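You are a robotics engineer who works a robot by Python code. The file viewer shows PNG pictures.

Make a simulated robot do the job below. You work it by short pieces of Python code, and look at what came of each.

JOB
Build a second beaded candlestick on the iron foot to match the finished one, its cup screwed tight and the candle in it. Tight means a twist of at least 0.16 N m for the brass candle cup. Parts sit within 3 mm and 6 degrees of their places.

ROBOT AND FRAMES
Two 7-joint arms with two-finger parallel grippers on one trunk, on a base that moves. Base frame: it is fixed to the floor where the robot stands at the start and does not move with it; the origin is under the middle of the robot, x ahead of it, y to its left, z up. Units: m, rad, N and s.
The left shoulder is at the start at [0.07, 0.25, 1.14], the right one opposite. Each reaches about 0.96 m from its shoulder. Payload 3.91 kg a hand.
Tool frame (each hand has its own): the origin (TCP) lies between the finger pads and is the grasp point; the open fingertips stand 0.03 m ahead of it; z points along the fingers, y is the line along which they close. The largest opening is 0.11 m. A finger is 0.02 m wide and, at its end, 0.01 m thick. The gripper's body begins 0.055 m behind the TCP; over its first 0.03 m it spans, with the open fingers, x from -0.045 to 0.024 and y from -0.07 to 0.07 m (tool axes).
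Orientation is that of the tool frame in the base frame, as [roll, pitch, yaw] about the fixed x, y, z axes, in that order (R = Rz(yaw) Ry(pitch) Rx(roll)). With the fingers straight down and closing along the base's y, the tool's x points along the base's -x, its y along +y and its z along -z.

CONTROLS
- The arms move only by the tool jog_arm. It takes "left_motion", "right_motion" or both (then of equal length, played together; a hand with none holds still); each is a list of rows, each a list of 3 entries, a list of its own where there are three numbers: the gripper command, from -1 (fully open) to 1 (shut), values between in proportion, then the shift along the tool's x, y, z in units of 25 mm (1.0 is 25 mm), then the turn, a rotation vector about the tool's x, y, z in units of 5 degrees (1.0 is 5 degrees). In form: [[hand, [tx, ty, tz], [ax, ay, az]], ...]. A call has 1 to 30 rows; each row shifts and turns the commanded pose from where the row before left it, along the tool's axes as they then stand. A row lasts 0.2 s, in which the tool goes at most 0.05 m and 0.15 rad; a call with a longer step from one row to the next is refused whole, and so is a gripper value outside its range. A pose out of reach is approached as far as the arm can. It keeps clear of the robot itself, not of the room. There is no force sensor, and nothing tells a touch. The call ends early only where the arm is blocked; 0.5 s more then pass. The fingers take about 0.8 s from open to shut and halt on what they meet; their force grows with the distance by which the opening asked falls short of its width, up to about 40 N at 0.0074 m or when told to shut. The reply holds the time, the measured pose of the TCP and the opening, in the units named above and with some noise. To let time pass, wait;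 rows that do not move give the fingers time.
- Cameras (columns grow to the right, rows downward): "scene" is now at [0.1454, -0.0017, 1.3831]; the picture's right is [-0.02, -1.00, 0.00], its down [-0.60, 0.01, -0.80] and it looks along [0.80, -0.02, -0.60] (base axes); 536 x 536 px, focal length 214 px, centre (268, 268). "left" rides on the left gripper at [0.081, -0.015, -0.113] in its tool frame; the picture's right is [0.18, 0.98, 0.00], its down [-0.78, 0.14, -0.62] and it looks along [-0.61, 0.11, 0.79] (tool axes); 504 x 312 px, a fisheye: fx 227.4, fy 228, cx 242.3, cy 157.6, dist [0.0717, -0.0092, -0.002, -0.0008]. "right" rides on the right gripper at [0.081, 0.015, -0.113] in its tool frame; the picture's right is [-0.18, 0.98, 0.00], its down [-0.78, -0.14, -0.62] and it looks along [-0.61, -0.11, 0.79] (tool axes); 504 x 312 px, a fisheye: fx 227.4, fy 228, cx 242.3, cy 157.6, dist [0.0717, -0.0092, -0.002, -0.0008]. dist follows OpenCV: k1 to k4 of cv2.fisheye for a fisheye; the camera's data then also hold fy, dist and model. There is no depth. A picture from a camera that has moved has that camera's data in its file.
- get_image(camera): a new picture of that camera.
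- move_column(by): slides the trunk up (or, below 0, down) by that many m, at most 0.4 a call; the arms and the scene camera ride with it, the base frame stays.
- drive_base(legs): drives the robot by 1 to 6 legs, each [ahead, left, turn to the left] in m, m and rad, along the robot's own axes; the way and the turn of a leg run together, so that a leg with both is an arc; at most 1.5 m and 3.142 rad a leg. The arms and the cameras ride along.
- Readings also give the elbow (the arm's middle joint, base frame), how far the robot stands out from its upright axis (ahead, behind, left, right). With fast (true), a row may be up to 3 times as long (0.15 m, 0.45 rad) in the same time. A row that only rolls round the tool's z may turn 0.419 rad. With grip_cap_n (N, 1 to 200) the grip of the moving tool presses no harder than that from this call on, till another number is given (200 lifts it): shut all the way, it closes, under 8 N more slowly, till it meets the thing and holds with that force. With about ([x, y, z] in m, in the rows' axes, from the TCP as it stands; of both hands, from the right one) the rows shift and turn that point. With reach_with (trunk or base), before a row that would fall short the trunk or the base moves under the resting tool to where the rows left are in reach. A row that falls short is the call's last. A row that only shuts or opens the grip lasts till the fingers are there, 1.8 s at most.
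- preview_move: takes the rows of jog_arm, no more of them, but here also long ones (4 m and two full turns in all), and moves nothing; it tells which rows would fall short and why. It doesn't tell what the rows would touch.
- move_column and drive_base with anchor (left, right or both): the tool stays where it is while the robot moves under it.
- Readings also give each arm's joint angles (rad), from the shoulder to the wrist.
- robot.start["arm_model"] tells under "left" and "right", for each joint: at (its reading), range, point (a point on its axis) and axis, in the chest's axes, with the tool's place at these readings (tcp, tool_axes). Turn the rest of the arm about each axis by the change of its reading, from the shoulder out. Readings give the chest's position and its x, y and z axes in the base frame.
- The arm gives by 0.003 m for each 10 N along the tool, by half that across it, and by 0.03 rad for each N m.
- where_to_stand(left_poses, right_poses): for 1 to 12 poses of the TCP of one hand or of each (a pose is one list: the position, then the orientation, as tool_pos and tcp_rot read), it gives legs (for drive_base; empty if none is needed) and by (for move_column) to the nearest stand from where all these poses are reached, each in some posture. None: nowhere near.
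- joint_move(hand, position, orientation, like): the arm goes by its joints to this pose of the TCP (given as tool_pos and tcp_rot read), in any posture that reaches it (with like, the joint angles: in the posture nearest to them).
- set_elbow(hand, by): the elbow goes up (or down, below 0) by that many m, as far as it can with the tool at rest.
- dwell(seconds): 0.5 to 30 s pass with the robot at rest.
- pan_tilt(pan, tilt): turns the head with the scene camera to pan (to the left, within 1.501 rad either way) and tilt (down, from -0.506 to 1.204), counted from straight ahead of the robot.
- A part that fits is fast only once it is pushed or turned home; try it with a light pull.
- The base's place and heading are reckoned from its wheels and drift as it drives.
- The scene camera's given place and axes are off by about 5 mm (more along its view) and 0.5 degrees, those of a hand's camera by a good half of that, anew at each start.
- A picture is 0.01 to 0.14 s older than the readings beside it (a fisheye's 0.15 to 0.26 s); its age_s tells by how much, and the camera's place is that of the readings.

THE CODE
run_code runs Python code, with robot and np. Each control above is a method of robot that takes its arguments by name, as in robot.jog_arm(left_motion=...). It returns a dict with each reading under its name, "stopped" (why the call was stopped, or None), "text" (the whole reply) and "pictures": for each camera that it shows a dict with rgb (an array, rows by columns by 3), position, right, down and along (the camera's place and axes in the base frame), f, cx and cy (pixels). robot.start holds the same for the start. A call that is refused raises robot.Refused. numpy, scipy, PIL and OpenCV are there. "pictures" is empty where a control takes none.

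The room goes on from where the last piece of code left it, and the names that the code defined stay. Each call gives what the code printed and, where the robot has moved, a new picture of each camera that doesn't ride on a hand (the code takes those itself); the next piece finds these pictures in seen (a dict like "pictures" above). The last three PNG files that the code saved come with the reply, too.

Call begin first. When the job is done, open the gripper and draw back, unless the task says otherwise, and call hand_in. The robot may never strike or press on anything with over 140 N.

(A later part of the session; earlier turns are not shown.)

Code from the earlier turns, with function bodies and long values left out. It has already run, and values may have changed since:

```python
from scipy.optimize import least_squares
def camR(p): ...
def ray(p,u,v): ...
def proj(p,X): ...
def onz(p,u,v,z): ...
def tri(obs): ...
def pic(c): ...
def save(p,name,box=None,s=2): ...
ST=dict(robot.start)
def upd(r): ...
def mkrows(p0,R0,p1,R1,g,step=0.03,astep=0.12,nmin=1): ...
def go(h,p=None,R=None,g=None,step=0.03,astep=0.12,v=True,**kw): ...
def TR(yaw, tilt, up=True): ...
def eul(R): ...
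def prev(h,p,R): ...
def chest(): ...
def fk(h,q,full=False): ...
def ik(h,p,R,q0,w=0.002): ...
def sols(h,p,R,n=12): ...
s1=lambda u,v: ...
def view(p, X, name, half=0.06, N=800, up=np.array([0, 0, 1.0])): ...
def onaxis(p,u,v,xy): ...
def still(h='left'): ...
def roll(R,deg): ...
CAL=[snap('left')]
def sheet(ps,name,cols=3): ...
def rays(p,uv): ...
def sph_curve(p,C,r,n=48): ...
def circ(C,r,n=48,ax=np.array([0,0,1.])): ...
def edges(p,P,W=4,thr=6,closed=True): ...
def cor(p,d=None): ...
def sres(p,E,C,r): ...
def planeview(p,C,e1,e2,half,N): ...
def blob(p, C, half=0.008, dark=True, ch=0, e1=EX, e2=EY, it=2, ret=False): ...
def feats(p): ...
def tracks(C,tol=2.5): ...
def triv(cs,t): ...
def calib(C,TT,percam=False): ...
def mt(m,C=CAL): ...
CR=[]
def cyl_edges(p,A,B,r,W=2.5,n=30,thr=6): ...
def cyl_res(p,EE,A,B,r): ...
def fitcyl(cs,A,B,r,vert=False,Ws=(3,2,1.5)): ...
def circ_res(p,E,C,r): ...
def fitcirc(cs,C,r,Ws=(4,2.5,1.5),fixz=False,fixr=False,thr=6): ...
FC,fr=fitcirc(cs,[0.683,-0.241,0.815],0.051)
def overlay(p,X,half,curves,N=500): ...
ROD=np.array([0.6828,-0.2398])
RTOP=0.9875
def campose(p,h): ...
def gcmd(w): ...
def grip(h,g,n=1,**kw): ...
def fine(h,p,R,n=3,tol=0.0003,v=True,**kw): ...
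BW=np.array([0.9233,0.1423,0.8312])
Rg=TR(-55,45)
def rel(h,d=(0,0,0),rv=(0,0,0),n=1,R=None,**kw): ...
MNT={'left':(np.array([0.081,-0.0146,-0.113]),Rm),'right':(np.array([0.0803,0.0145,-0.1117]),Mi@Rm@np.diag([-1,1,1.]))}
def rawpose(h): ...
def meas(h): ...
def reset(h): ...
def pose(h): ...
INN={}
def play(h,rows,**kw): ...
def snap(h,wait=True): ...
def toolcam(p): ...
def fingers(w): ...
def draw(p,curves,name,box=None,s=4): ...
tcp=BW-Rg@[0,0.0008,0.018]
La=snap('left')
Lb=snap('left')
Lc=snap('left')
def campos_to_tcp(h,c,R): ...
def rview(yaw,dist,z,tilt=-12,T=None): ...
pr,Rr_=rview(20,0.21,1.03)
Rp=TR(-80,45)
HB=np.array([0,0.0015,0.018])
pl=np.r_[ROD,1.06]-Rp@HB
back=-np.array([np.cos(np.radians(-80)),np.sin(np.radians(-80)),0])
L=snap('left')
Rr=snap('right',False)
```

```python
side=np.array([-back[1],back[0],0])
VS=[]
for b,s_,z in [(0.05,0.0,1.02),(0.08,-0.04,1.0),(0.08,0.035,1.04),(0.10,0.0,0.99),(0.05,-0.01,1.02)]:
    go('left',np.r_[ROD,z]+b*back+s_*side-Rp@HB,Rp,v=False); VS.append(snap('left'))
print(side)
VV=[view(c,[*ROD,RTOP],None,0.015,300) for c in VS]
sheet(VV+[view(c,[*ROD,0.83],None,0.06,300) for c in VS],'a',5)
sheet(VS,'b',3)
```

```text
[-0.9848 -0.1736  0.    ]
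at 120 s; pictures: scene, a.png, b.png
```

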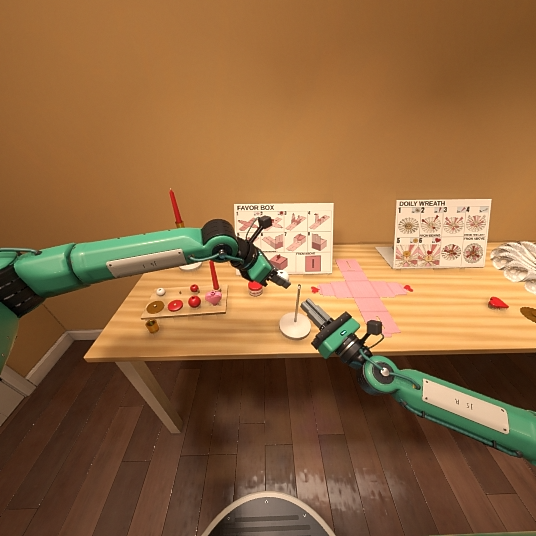

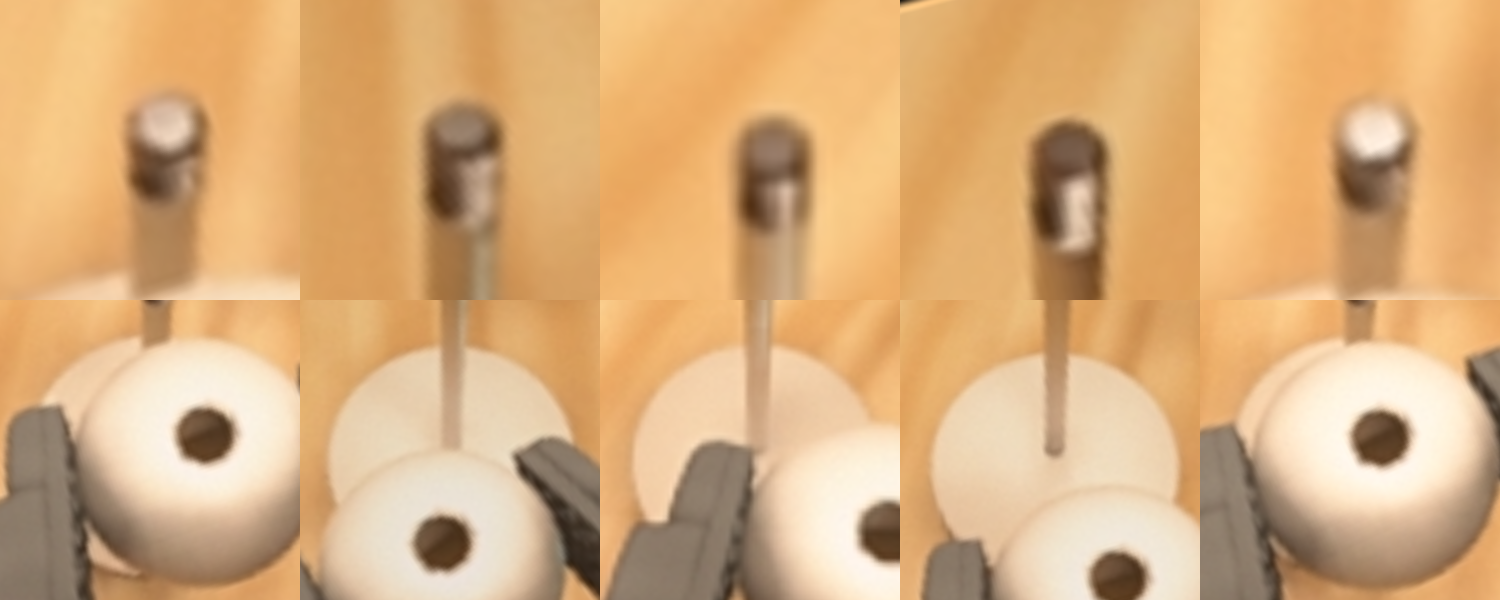

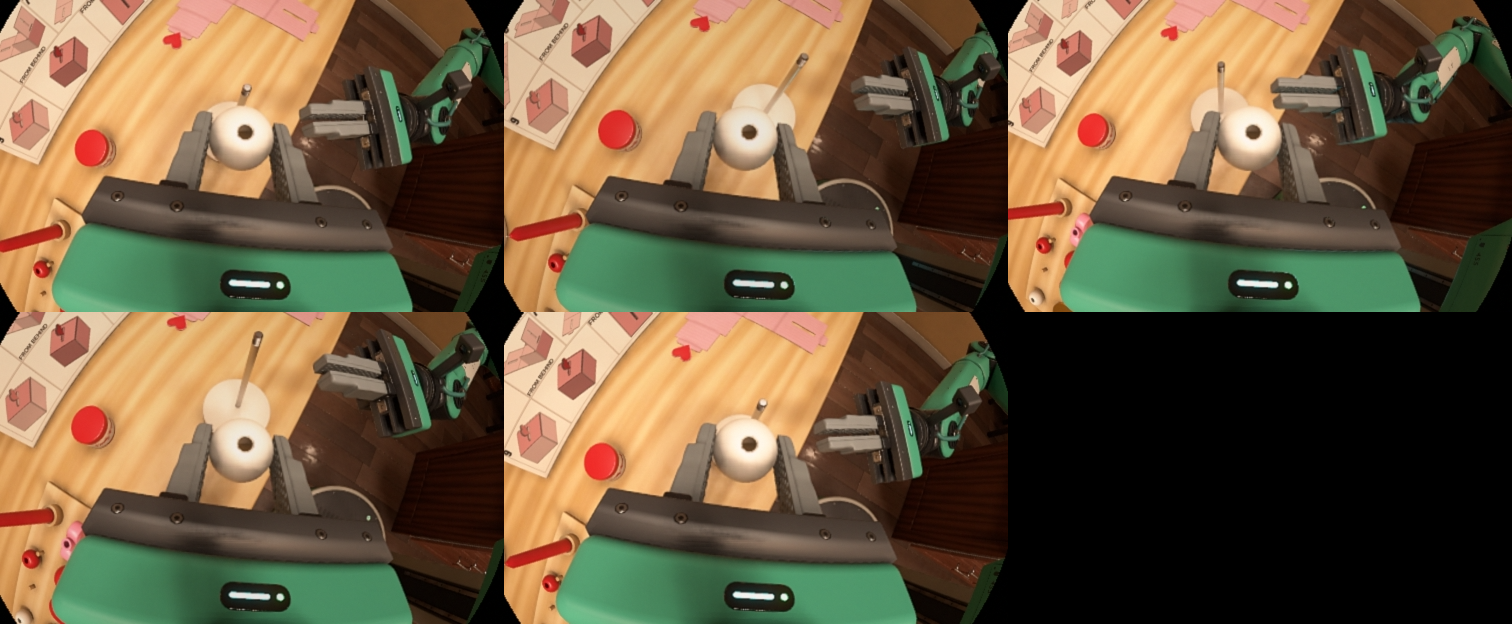

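```python
X,res=tri([(v,*uv) for v,uv in zip(VV,[(167,122),(163,126),(173,146),(170,146),(174,129)])]);print(X,np.array(res)/10)
print([onz(v,*uv,0.9875) for v,uv in zip(VV,[(167,122),(163,126),(173,146),(170,146),(174,129)])])
def fitsph(cs,C,r,fixr=True,Ws=(3,2,1.5),thr=6):
    C=np.array(C,float)
    for W in Ws:
        EE=[edges(c,sph_curve(c,C,r,72),W,thr) for c in cs]
        s=least_squares(lambda x:np.concatenate([sres(c,E,x[:3],r if fixr else x[3]) for c,E in zip(cs,EE)]),np.r_[C,r],loss='cauchy',f_scale=0.2,x_scale=0.001)
        C=s.x[:3]; r=r if fixr else s.x[3]
    print('sph',C,round(r*2000,2),'med',round(np.median(np.abs(s.fun)),2),[len(E) for E in EE])
    return C,r
tc=[toolcam(c) for c in VS+[L]]
C,_=fitsph(tc,HB,0.0215)
up=Rp.T@[0,0,1.]; e1=Rp.T@back; e2=Rp.T@side
for c in tc[:3]:
    uv,Ht,dia=blob(c,C+up*0.021,0.008,e1=e1,e2=e2,ret=True); print('hole off (back,side) mm',(Ht-C)@e1*1000,(Ht-C)@e2*1000,dia)
Rr=snap('right',False); L=VS[-1]
Cw,rw=fitsph([L,Rr],L['tp']+L['tR']@C,0.0215,False); print(L['tR'].T@(Cw-L['tp']))
Cr,_=fitsph([Rr],Cw,0.0215)
A,B,_=fitcyl([Rr],[*ROD,0.93],[*ROD,0.972],0.0037,True)
draw(tc[0],[sph_curve(tc[0],C,0.0215)],'a',(200,90,290,180),9)
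draw(Rr,[sph_curve(Rr,Cr,0.0215),circ([*A[:2],RTOP],0.003,12)],'b',(170,30,310,130),8);
```

```text
[ 0.6807 -0.2424  0.9865] [[ 0.34  0.9 ]
 [-0.02  0.63]
 [ 0.5  -0.59]
 [ 0.21 -0.76]
 [-0.66  0.03]]
[array([ 0.6811, -0.2429,  0.9875]), array([ 0.6807, -0.2424,  0.9875]), array([ 0.6808, -0.241 ,  0.9875]), array([ 0.6808, -0.2405,  0.9875]), array([ 0.6801, -0.2419,  0.9875])]
sph [0.0003 0.0013 0.0169] 43.0 med 0.19 [58, 58, 53, 56, 55, 64]
hole off (back,side) mm 0.5550176137676379 -0.04806883806883228 0.008563795757533302
hole off (back,side) mm 0.5764432033306551 -0.05665968383023454 0.008614197621784937
hole off (back,side) mm 0.5654807274117601 -0.059410423686282646 0.008572711736790967
sph [ 0.684  -0.1885  1.0193] 43.5 med 0.19 [57, 45]
[-0.0003  0.0013  0.0179]
sph [ 0.6837 -0.1891  1.0192] 43.0 med 0.19 [52]
numpy/_core/fromnumeric.py:3860: RuntimeWarning: Mean of empty slice.
  return _methods._mean(a, axis=axis, dtype=dtype,
numpy/_core/_methods.py:144: RuntimeWarning: invalid value encountered in scalar divide
  ret = ret.dtype.type(ret / rcount)
A [ 0.488  -0.3145  0.93  ] B [ 0.488  -0.3145  0.972 ] dia -0.0 per view [nan]
at 120 s; pictures: a.png, b.png
```

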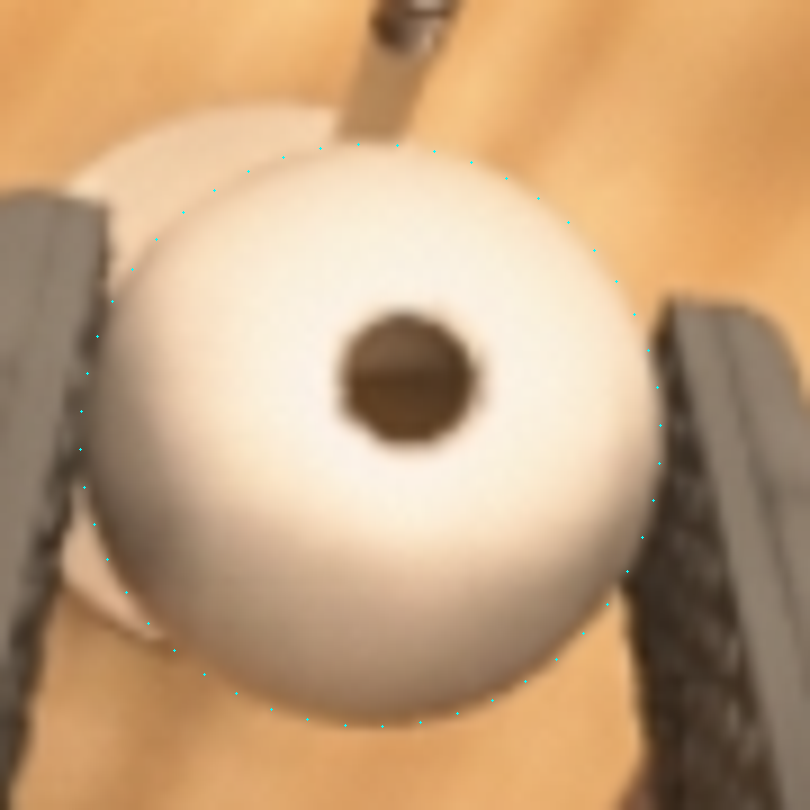

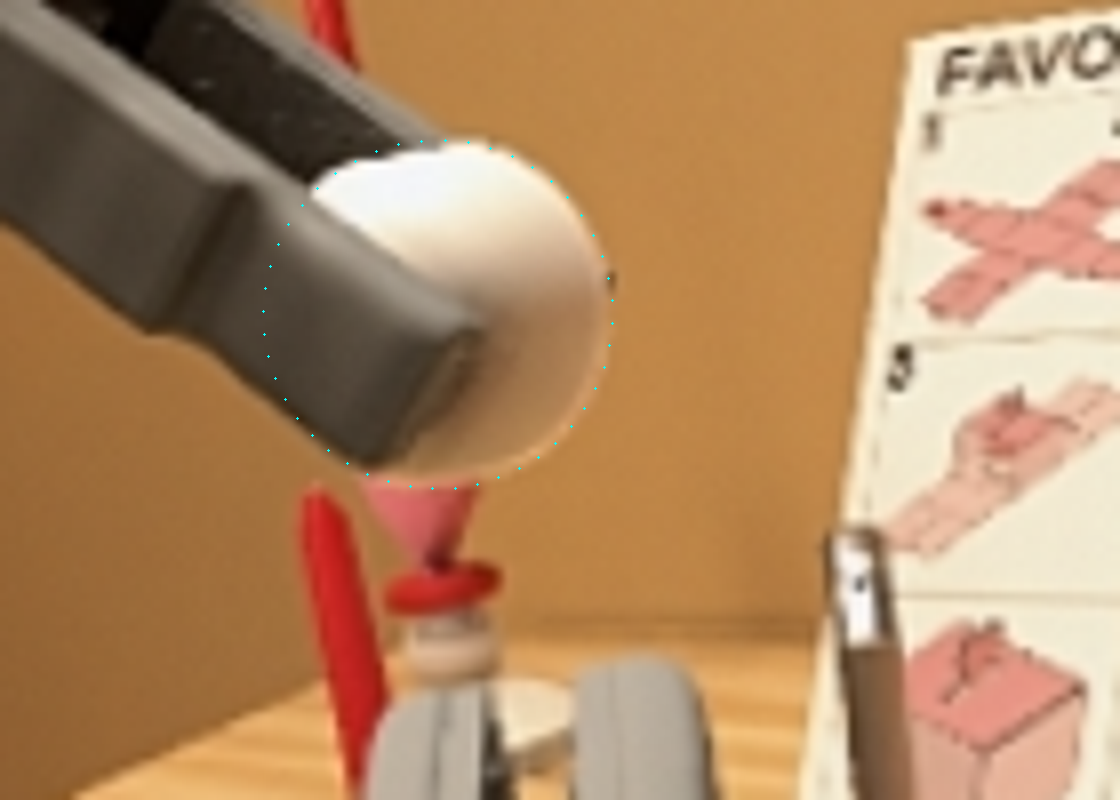

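```python
RODL=np.array([0.6805,-0.2424]); RTL=0.9865
HB=np.array([0.0001,0.0013,0.0172])
Rp=TR(-80,46)
def rod_lat(p,z0=0.935,z1=0.972,xy=None):
    # rod place across the line of sight of one camera
    xy=ROD.copy() if xy is None else np.array(xy,float); a=xy-p['position'][:2]; a/=np.linalg.norm(a); lt=np.array([-a[1],a[0]]); r=0.0038
    for W in (4,2,1.5):
        E=cyl_edges(p,np.r_[xy,z0],np.r_[xy,z1],r,W)
        s=least_squares(lambda x:cyl_res(p,E,np.r_[xy+x[0]*lt,z0],np.r_[xy+x[0]*lt,z1],x[1]),[0,r],loss='cauchy',f_scale=0.2,x_scale=0.001)
        xy=xy+s.x[0]*lt; r=s.x[1]
    return xy,r,lt
go('left',np.r_[RODL,1.014]-Rp@HB,Rp,step=0.015)
go('left',np.r_[RODL,1.0115]-Rp@HB,Rp)
L=snap('left');Rr=snap('right',False)
xy,r_,lt=rod_lat(Rr);print(xy,r_,lt)
Cr,_=fitsph([Rr],np.r_[xy,1.0125],0.0215); print('bead - rod, to the left of the view, mm',(Cr[:2]-xy)@lt*1000)
V=overlay(Rr,[*xy,1.0],0.04,[sph_curve(Rr,Cr,0.0215),np.linspace([*xy,0.96],[*xy,1.04],40)],900);save(V,'a',None,1)
save(L,'b',(170,80,320,200),6)
```

```text
left at [ 0.6796 -0.2304  1.0263] err mm [-0.1 -0.1 -0. ] deg [-0.  0.  0.] open 0.042
left at [ 0.6796 -0.2301  1.0238] err mm [-0.1  0.2  0. ] deg [-0.  0.  0.] open 0.042
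[ 0.6826 -0.2393] 0.003653014237469489 [-0.3582  0.9336]
sph [ 0.6813 -0.2407  1.0116] 43.0 med 0.25 [51]
bead - rod, to the left of the view, mm -0.855214994995505
at 122 s; pictures: scene, a.png, b.png
```

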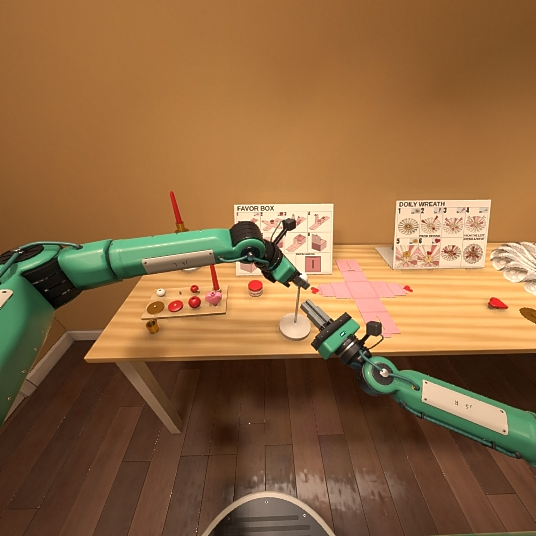

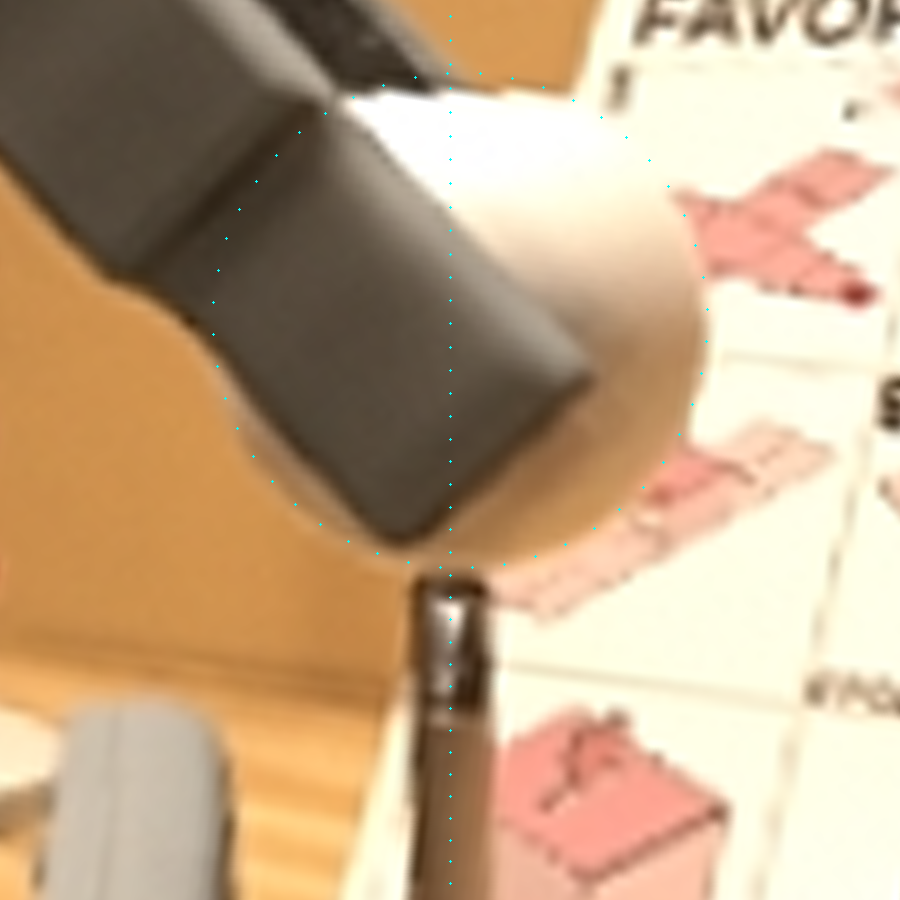

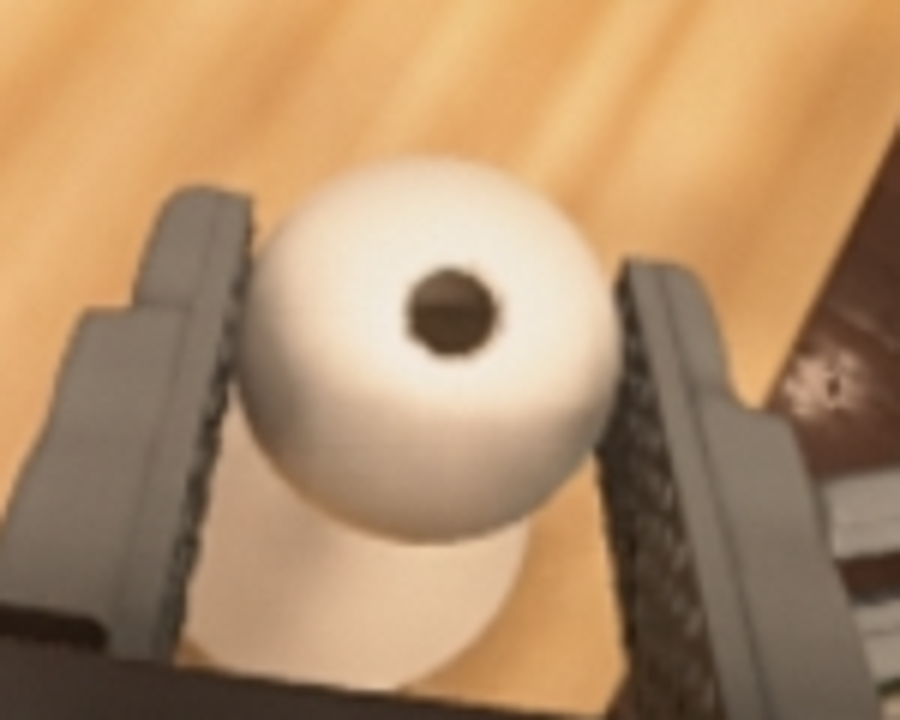

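```python
def lpt(): p,R=pose('left'); return p+R@HB
def step(d,n=None):
    d=np.array(d,float); n=n or max(1,int(np.ceil(np.linalg.norm(d)/0.003)))
    return rel('left',d,n=n)
step(np.r_[lt*0.0006,0])
xy0=xy.copy(); ims=[]
def holeuv(L,h=0.021):
    return blob(toolcam(L),HB+up*h,0.008,e1=e1,e2=e2)
h0=holeuv(L)
for k in range(3):
    step([0,0,-0.004]); L=snap('left');Rr=snap('right',False)
    xy,r_,_=rod_lat(Rr,0.935,0.965); dh=holeuv(L)-h0
    print(lpt(),'rod moved',round((xy-xy0)@lt*1000,2),'hole px',dh,INN['left'],ST['left_opening'])
    ims+= [view(Rr,[*xy0,1.0],None,0.04,450),draw(L,[],None,(195,85,285,175),5)]
    if abs((xy-xy0)@lt)>0.001 or np.abs(dh).max()>1.5: break
sheet(ims[::2]+ims[1::2],'a',len(ims)//2)
```

```text
[ 0.6806 -0.2414  1.0076] rod moved 0.04 hole px [-0.0194  0.5702] (array([-0.2,  1.1,  0.3]), array([-0.06, -0.25,  0.02])) 0.042
[ 0.6804 -0.2413  1.0035] rod moved 0.05 hole px [-0.0006  0.816 ] (array([-1.1,  0.7, -0.6]), array([0.22, 0.1 , 0.05])) 0.0421
[ 0.6805 -0.2411  0.9996] rod moved 0.09 hole px [-0.0158  0.8492] (array([0.6, 1.2, 0.5]), array([-0.1 ,  0.19, -0.11])) 0.0421
at 128 s; pictures: scene, a.png
```

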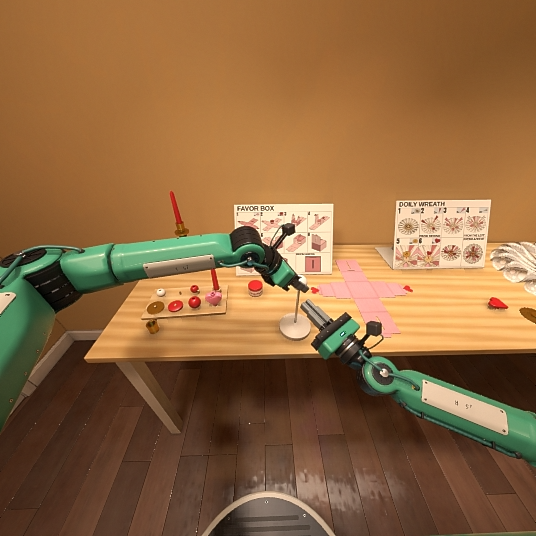

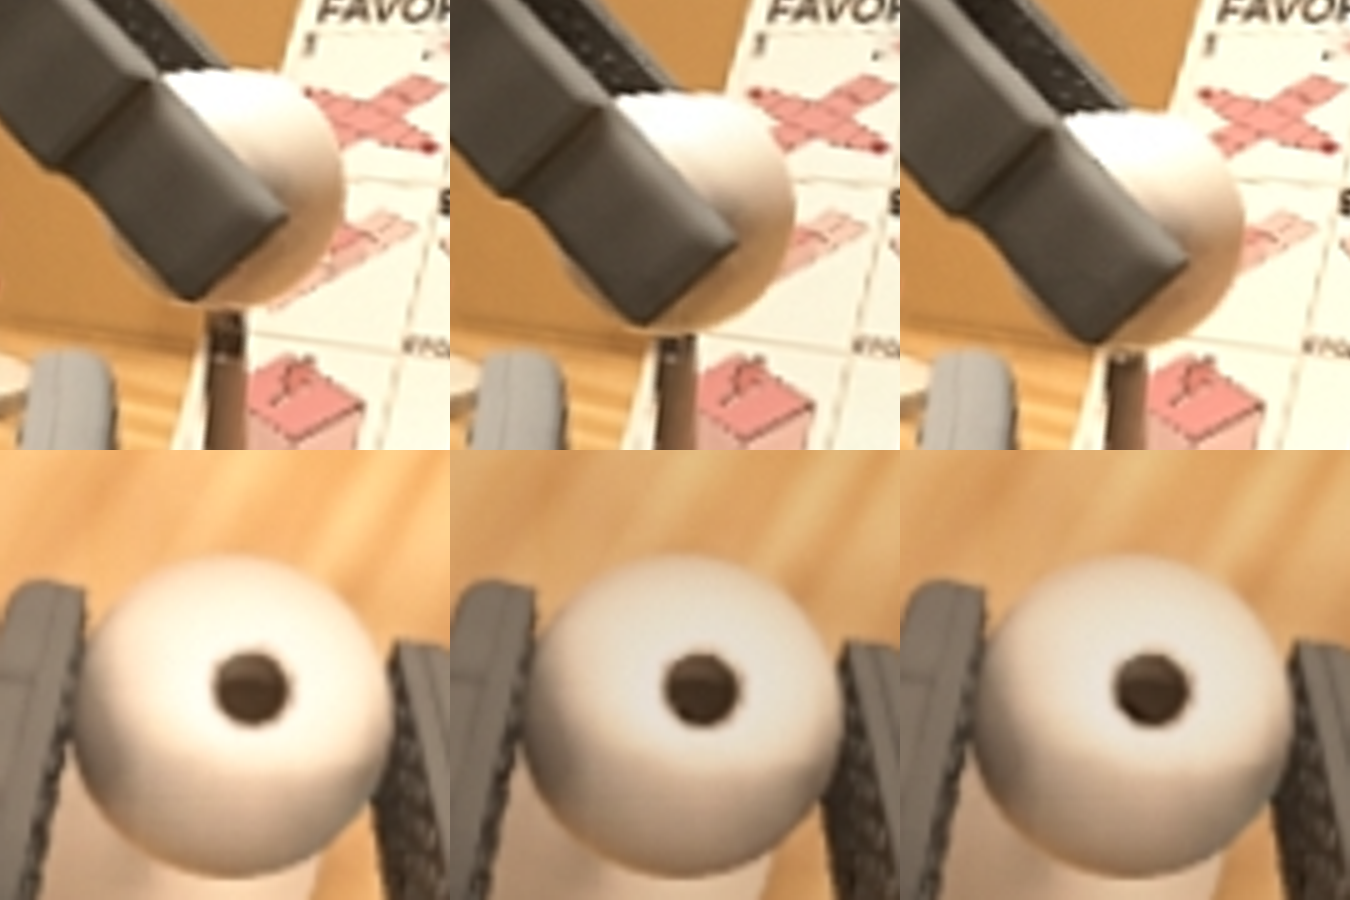

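```python
step(-back*0.0004)
ims=[]
for k in range(4):
    step([0,0,-0.011]); L=snap('left');Rr=snap('right',False)
    xy,r_,_=rod_lat(Rr,0.905,0.93)
    print(lpt(),'rod moved',round((xy-xy0)@lt*1000,2),INN['left'],ST['left_opening'])
    ims+= [view(Rr,[*xy0,0.97],None,0.05,360),draw(L,[],None,(195,85,285,175),4)]
    if abs((xy-xy0)@lt)>0.0012: break
sheet(ims[::2]+ims[1::2],'a',len(ims)//2)
save(L,'b')
```

```text
[ 0.6806 -0.2415  0.9889] rod moved 0.22 (array([0.6, 0. , 1.1]), array([0.2 , 0.07, 0.12])) 0.0421
[ 0.6806 -0.2414  0.9779] rod moved 0.18 (array([ 0.1,  0.7, -0.1]), array([-0.15, -0.05, -0.01])) 0.0421
[ 0.6806 -0.2413  0.9669] rod moved 0.18 (array([-0.2,  0.2,  0.3]), array([ 0.06,  0.06, -0.2 ])) 0.0421
[ 0.6806 -0.2414  0.9561] rod moved -0.33 (array([-0.1, -0.6,  1. ]), array([0.17, 0.07, 0.05])) 0.0419
at 137 s; pictures: scene, a.png, b.png
```

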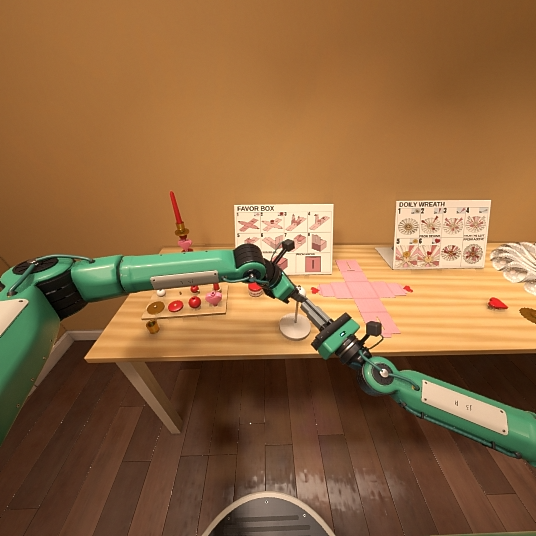

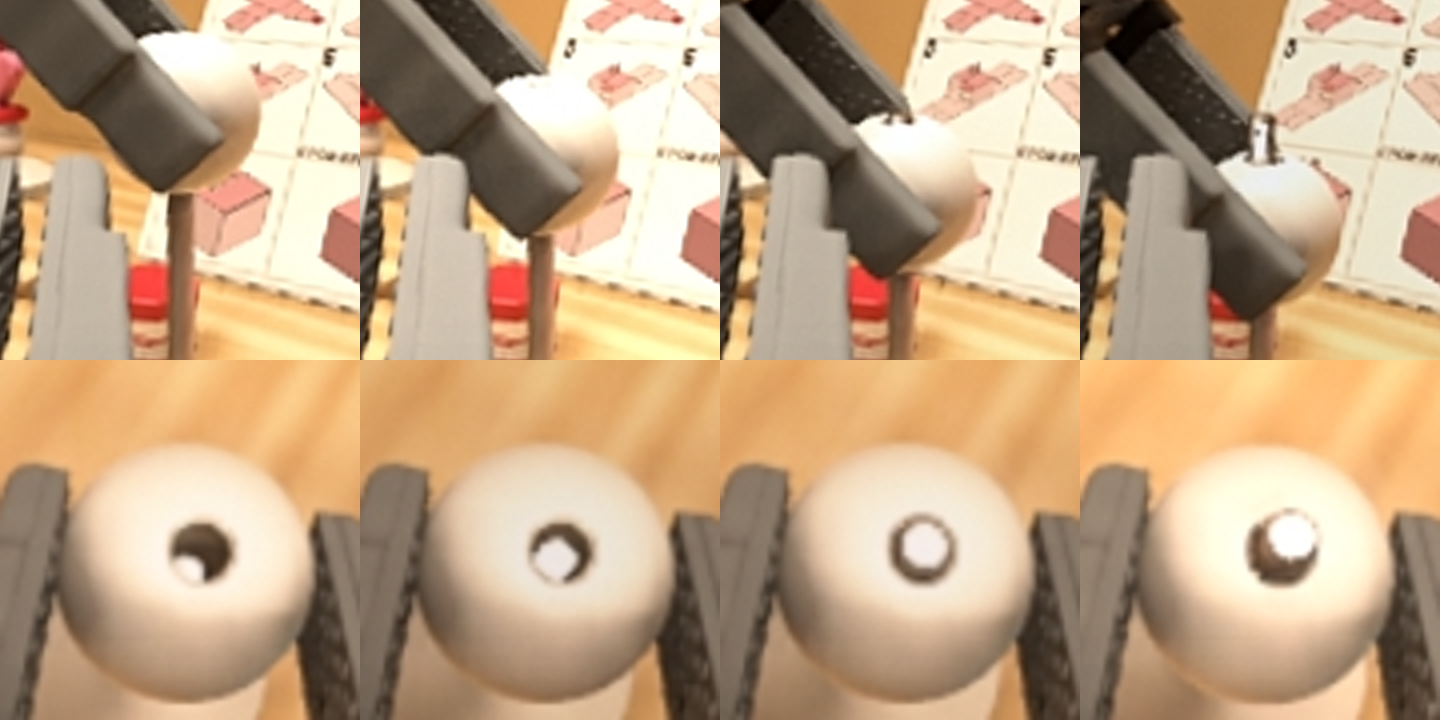

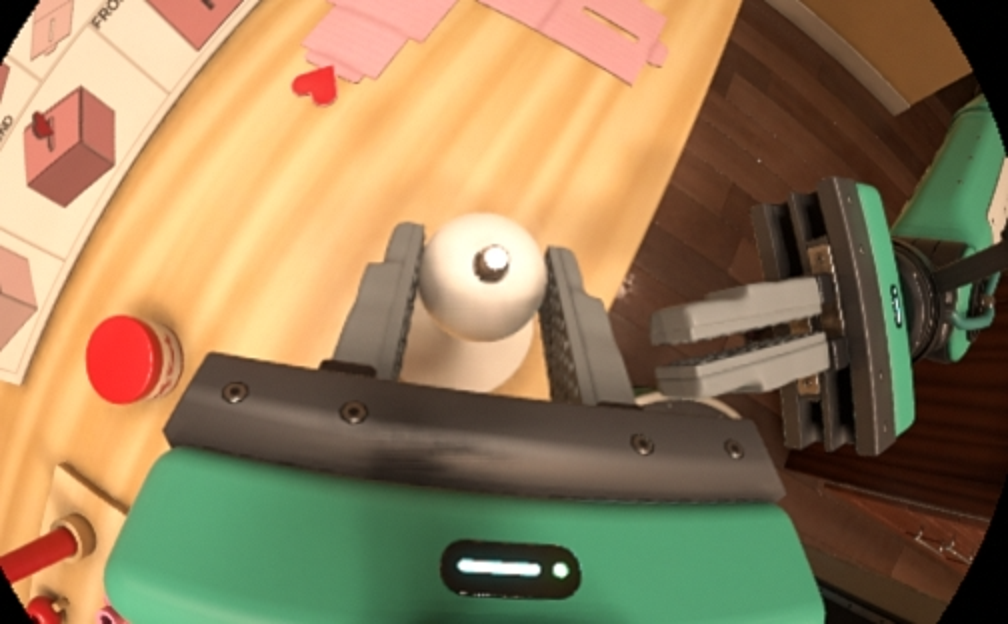

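```python
pr2,Rr2=rview(32,0.27,1.0,-8); print(prev('right',pr2,Rr2))
go('right',pr2,Rr2)
R0_=snap('right'); xy1,_,lt1=rod_lat(R0_,0.86,0.92)
ims=[]
for k in range(3):
    step([0,0,-0.027],5); L=snap('left');Rr=snap('right',False)
    print(lpt(),INN['left'],ST['left_opening'])
    ims+= [view(Rr,[*xy1,0.93],None,0.13,500),draw(L,[],None,(195,65,295,165),5)]
sheet(ims[::2]+ims[1::2],'a',len(ims)//2)
save(Rr,'b')
```

```text
every row is in reach
right at [ 0.5404 -0.2958  0.9356] err mm [-0.4  0.7 -0.4] deg [ 0.   0.1 -0.2] open 0.0059
[ 0.6805 -0.2417  0.9291] (array([-0.3, -1.6,  0.3]), array([ 0.09, -0.17, -0.04])) 0.0417
[ 0.6806 -0.2419  0.9021] (array([ 0.6, -1. , -0.1]), array([ 0.13, -0.03,  0.11])) 0.0415
[ 0.6806 -0.2421  0.8752] (array([-0.1, -1.2,  0.7]), array([-0.26, -0.12, -0.02])) 0.0415
at 146 s; pictures: scene, a.png, b.png
```

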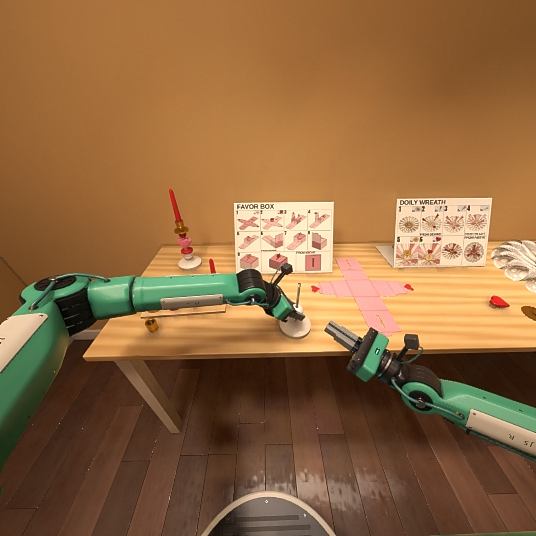

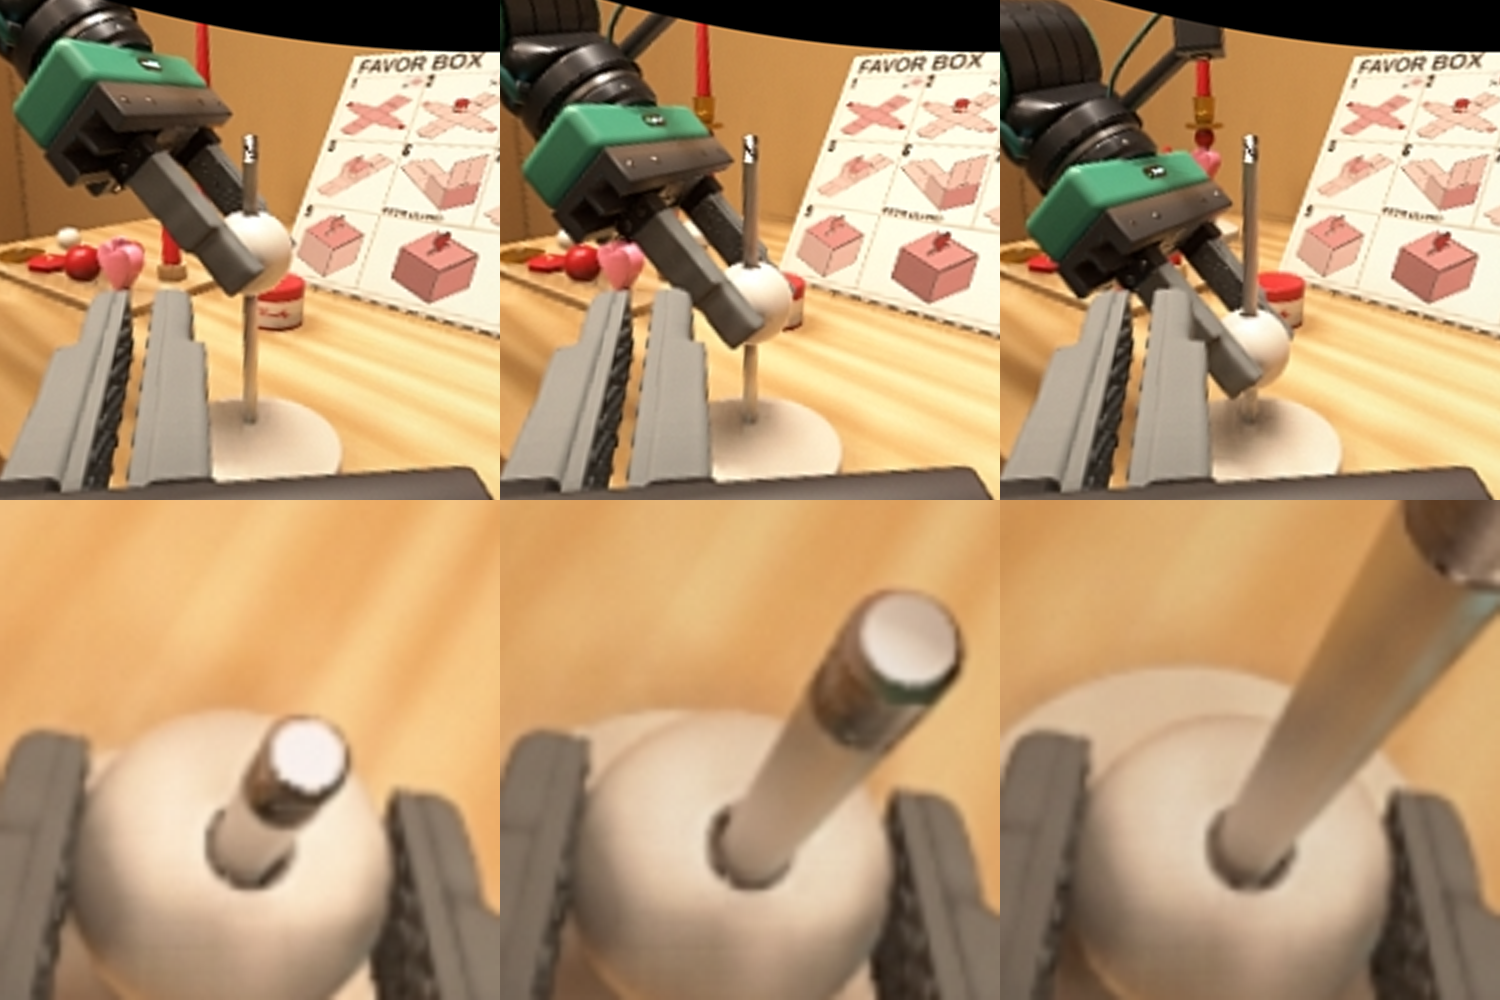

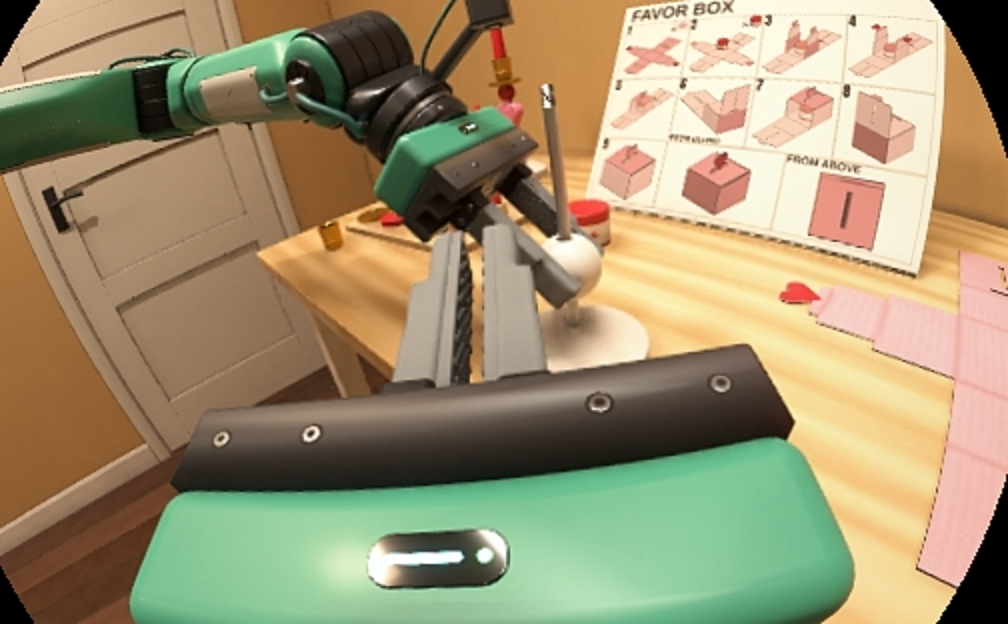

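```python
step([0,0,-0.024],6); Ra=snap('right')
grip('left',gcmd(0.065))
Rb=snap('right')
go('left',pose('left')[0]+0.05*back+[0,0,0.02],step=0.015)
go('left',pose('left')[0]+0.03*back+[0,0,0.17])
Rc=snap('right')
sheet([view(r_,[*xy1,0.9],None,0.12,500) for r_ in (Ra,Rb,Rc)],'a',3)
print(rod_lat(Rc,0.89,0.96)[0]-xy1)
fitsph([Rc],[*xy1,0.849],0.0215)
```

```text
left opening 0.065
left at [ 0.6712 -0.1811  0.8834] err mm [ 0.1 -0.3 -0.1] deg [ 0.  0. -0.] open 0.065
left at [ 0.6656 -0.1518  1.0535] err mm [-0.3 -0.2  0.1] deg [-0.   0.  -0.1] open 0.065
[ 0.0001 -0.0001]
sph [ 0.6784 -0.2443  0.8531] 43.0 med 0.18 [54]
at 153 s; pictures: scene, a.png
```

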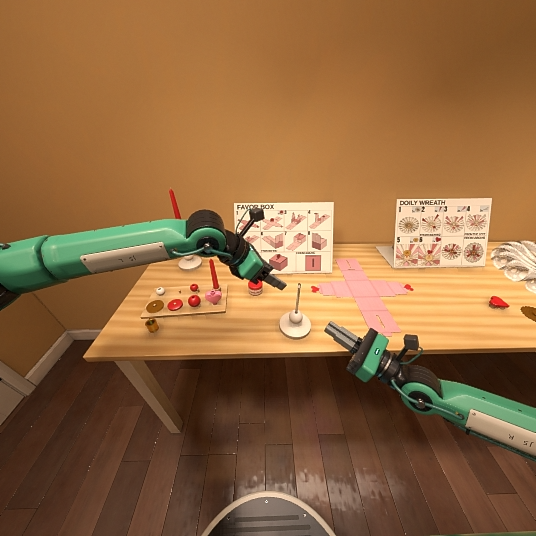

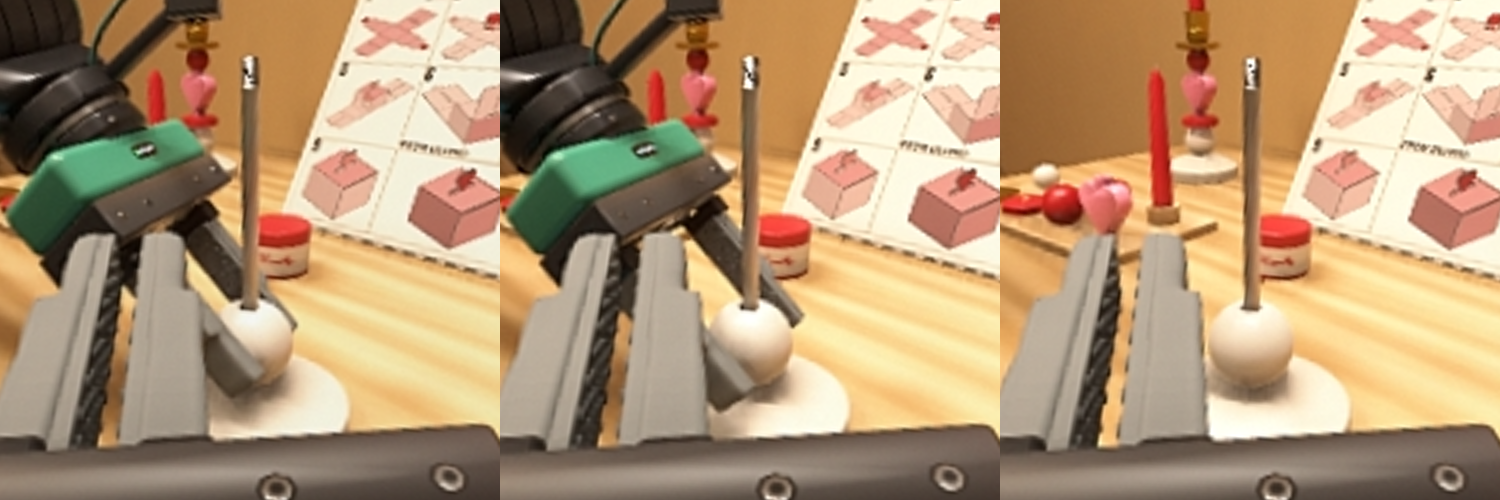

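```python
Rd=TR(-80,60)
DS=np.array([0.8543,0.1515,0.817]); PN=np.array([0.8634,0.2188,0.815])
GP=np.array([-0.004,0.0013,0.025])
print(prev('left',DS+[0,0,0.22]-Rd@GP,Rd))
go('left',[0.76,0.05,1.08],TR(-80,52))
go('left',DS+[0,0.02,0.2]-Rd@GP,Rd,g=gcmd(0.066))
VS=[]
for d in [(0.0,0.06,0.07),(-0.04,0.0,0.07),(0.03,0,0.06),(0,0,0.035)]:
    go('left',DS+d-Rd@GP,Rd,v=False); VS.append(snap('left'))
print(ST['left_joint angles'])
sheet(VS,'a',2)
cs=[cor(CAL[i]) for i in (1,3,4,5,6,7,8)]
C,r_=fitcirc(cs,DS,0.025); C2,r2=fitcirc(VS,DS,0.025)
sheet([overlay(c,C,0.04,[circ(C,r_)],350) for c in cs[-2:]+[cor(CR[1]),cor(CR[5])]]+[overlay(c,C2,0.04,[circ(C2,r2)],350) for c in VS],'b',4)
```

```text
every row is in reach
left at [0.7594 0.0507 1.0809] err mm [-0.6  0.7  0.9] deg [-0.  -0.2 -0. ] open 0.065
left at [0.8535 0.1811 1.0401] err mm [-0.5  0.5 -0.6] deg [-0.1  0.2  0.2] open 0.065
[1.401, 0.944, -1.566, 1.415, -1.258, 1.051, -0.855]
C [0.8545 0.1509 0.822 ] dia 51.7 med 0.39
C [0.8534 0.1522 0.8221] dia 51.71 med 0.26
at 164 s; pictures: scene, a.png, b.png
```

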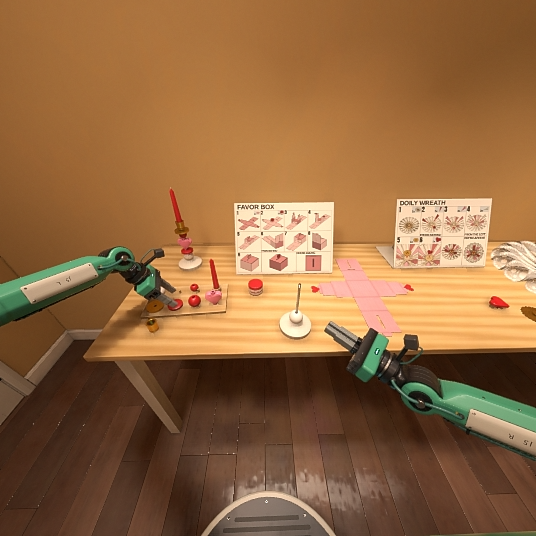

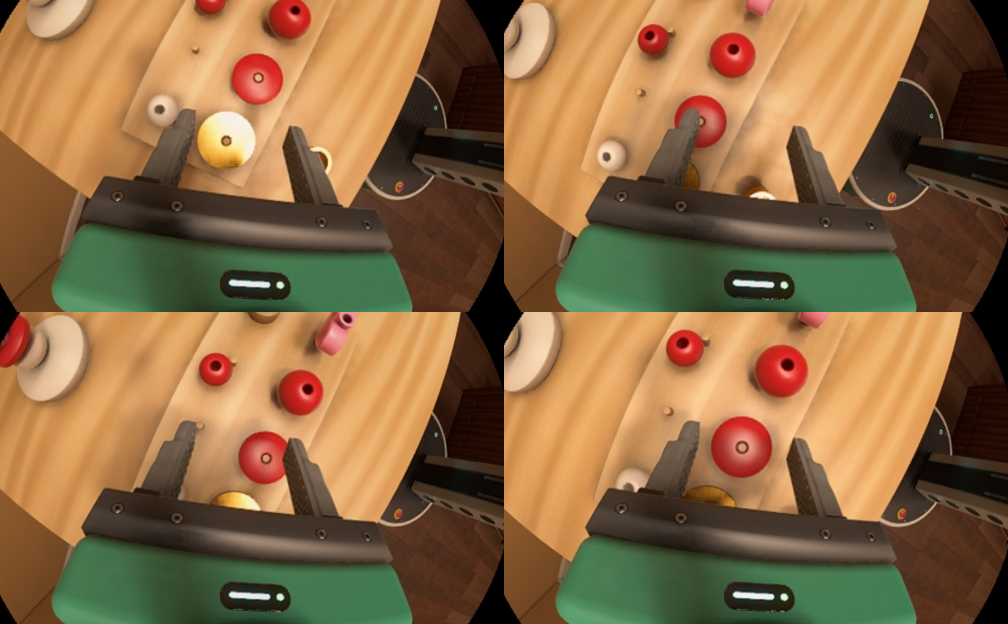

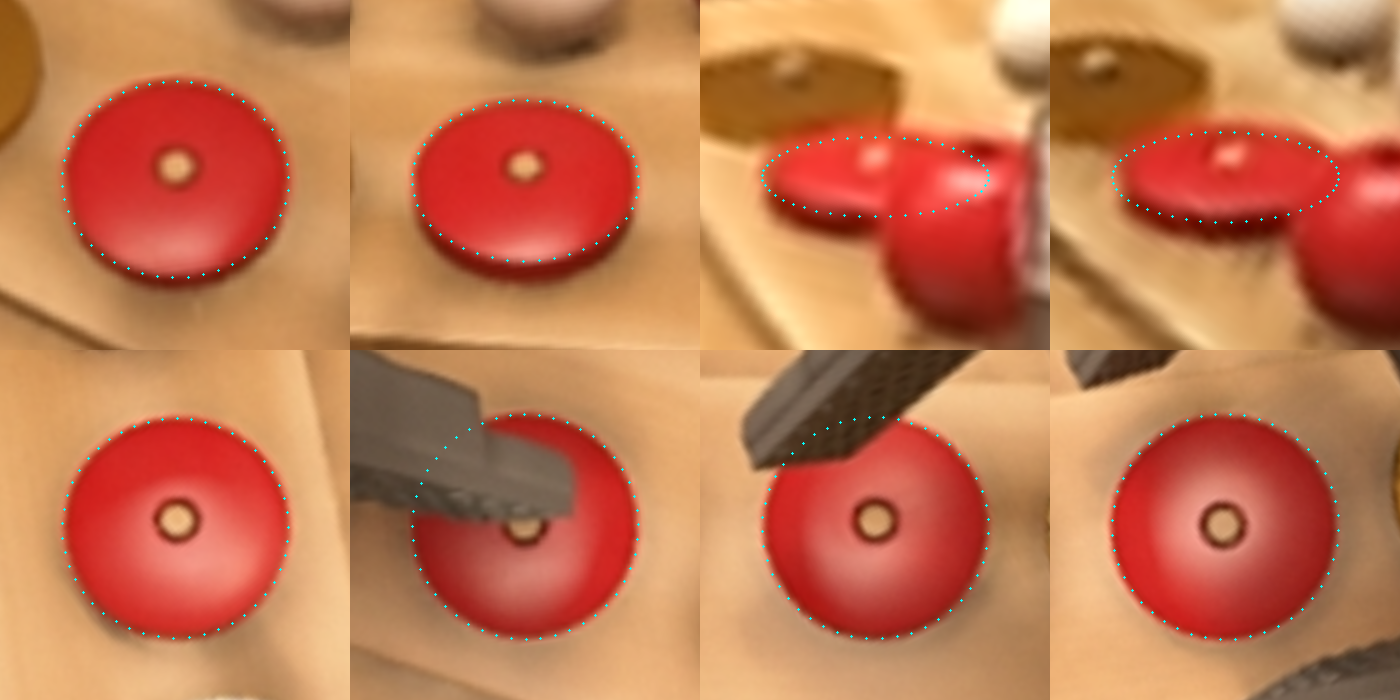

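```python
C3,_=fitcirc(VS[-1:],C2,r2,fixz=True,fixr=True)
DS=np.array([*C3[:2],0.819])
go('left',DS+[0,0,0.012]-Rd@GP,Rd,step=0.01)
go('left',DS-Rd@GP,Rd,step=0.004); print(INN['left'])
La=snap('left')
grip('left',1,grip_cap_n=15)
Lb=snap('left')
go('left',pose('left')[0]+[0,0,0.025],step=0.005)
go('left',pose('left')[0]+[0,0,0.06])
Lc=snap('left')
up=Rd.T@[0,0,1.]
sheet([draw(toolcam(p),[circ(GP+up*0.003,0.0258,48,up)],None,(190,75,300,185),4) for p in (La,Lb,Lc)],'a',3)
```

```text
C [0.8535 0.1517 0.8221] dia 51.71 med 0.09
left at [0.8533 0.1608 0.8545] err mm [ 0.  -0.1 -0.2] deg [0. 0. 0.] open 0.065
left at [0.8535 0.1608 0.8429] err mm [ 0.3 -0.   0.3] deg [ 0.  0. -0.] open 0.0649
(array([ 1.3, -0.2,  1.2]), array([ 0.03,  0.06, -0.02]))
left opening 0.0514
left at [0.8537 0.1612 0.8676] err mm [ 0.2  0.4 -0.4] deg [ 0. -0. -0.] open 0.051
left at [0.8533 0.1614 0.9275] err mm [-0.4  0.2 -0. ] deg [0. 0. 0.] open 0.051
at 173 s; pictures: scene, a.png
```

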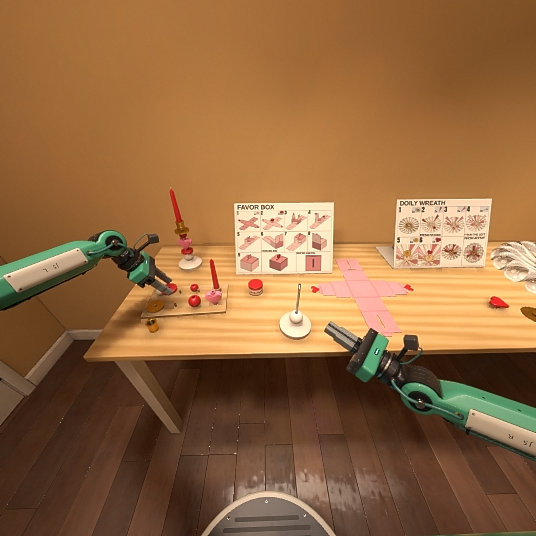

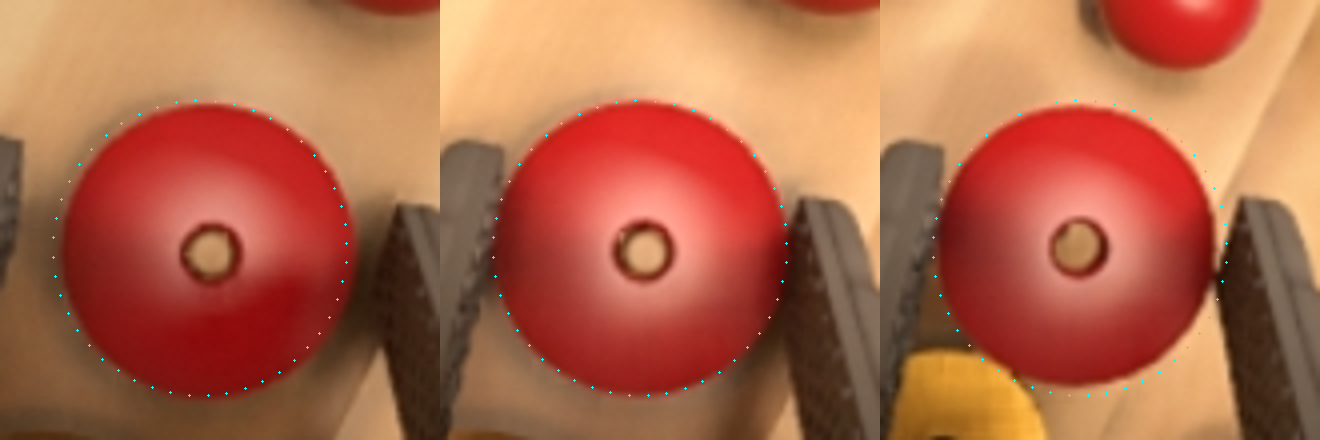

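```python
Ld=snap('left'); Rr=snap('right',False); Sc=pic('scene')
P=Ld['tp']+Ld['tR']@GP
for p in (La,Lb,Lc,Ld):
    Pw=p['tp']+p['tR']@GP
    C,_=fitcirc([p],Pw+[0,0,0.0],0.0258,fixr=True,Ws=(5,3,1.5)); print((C-Pw)*1000)
sheet([view(Rr,P,None,0.07,500),view(Sc,P,None,0.07,500),draw(Ld,[],None,(195,80,295,180),5)],'a',3)
save(Ld,'b')
```

```text
C [0.8523 0.1517 0.8223] dia 51.6 med 0.07
[-1.5528  0.0526  3.0043]
C [0.8538 0.1518 0.8222] dia 51.6 med 0.07
[-0.0768  0.0702  2.9474]
C [0.8537 0.1524 0.8989] dia 51.6 med 0.08
[ 0.0858  0.1168 -4.9724]
C [0.8537 0.1524 0.8988] dia 51.6 med 0.06
[ 0.0604  0.0901 -5.0692]
at 173 s; pictures: scene, a.png, b.png
```

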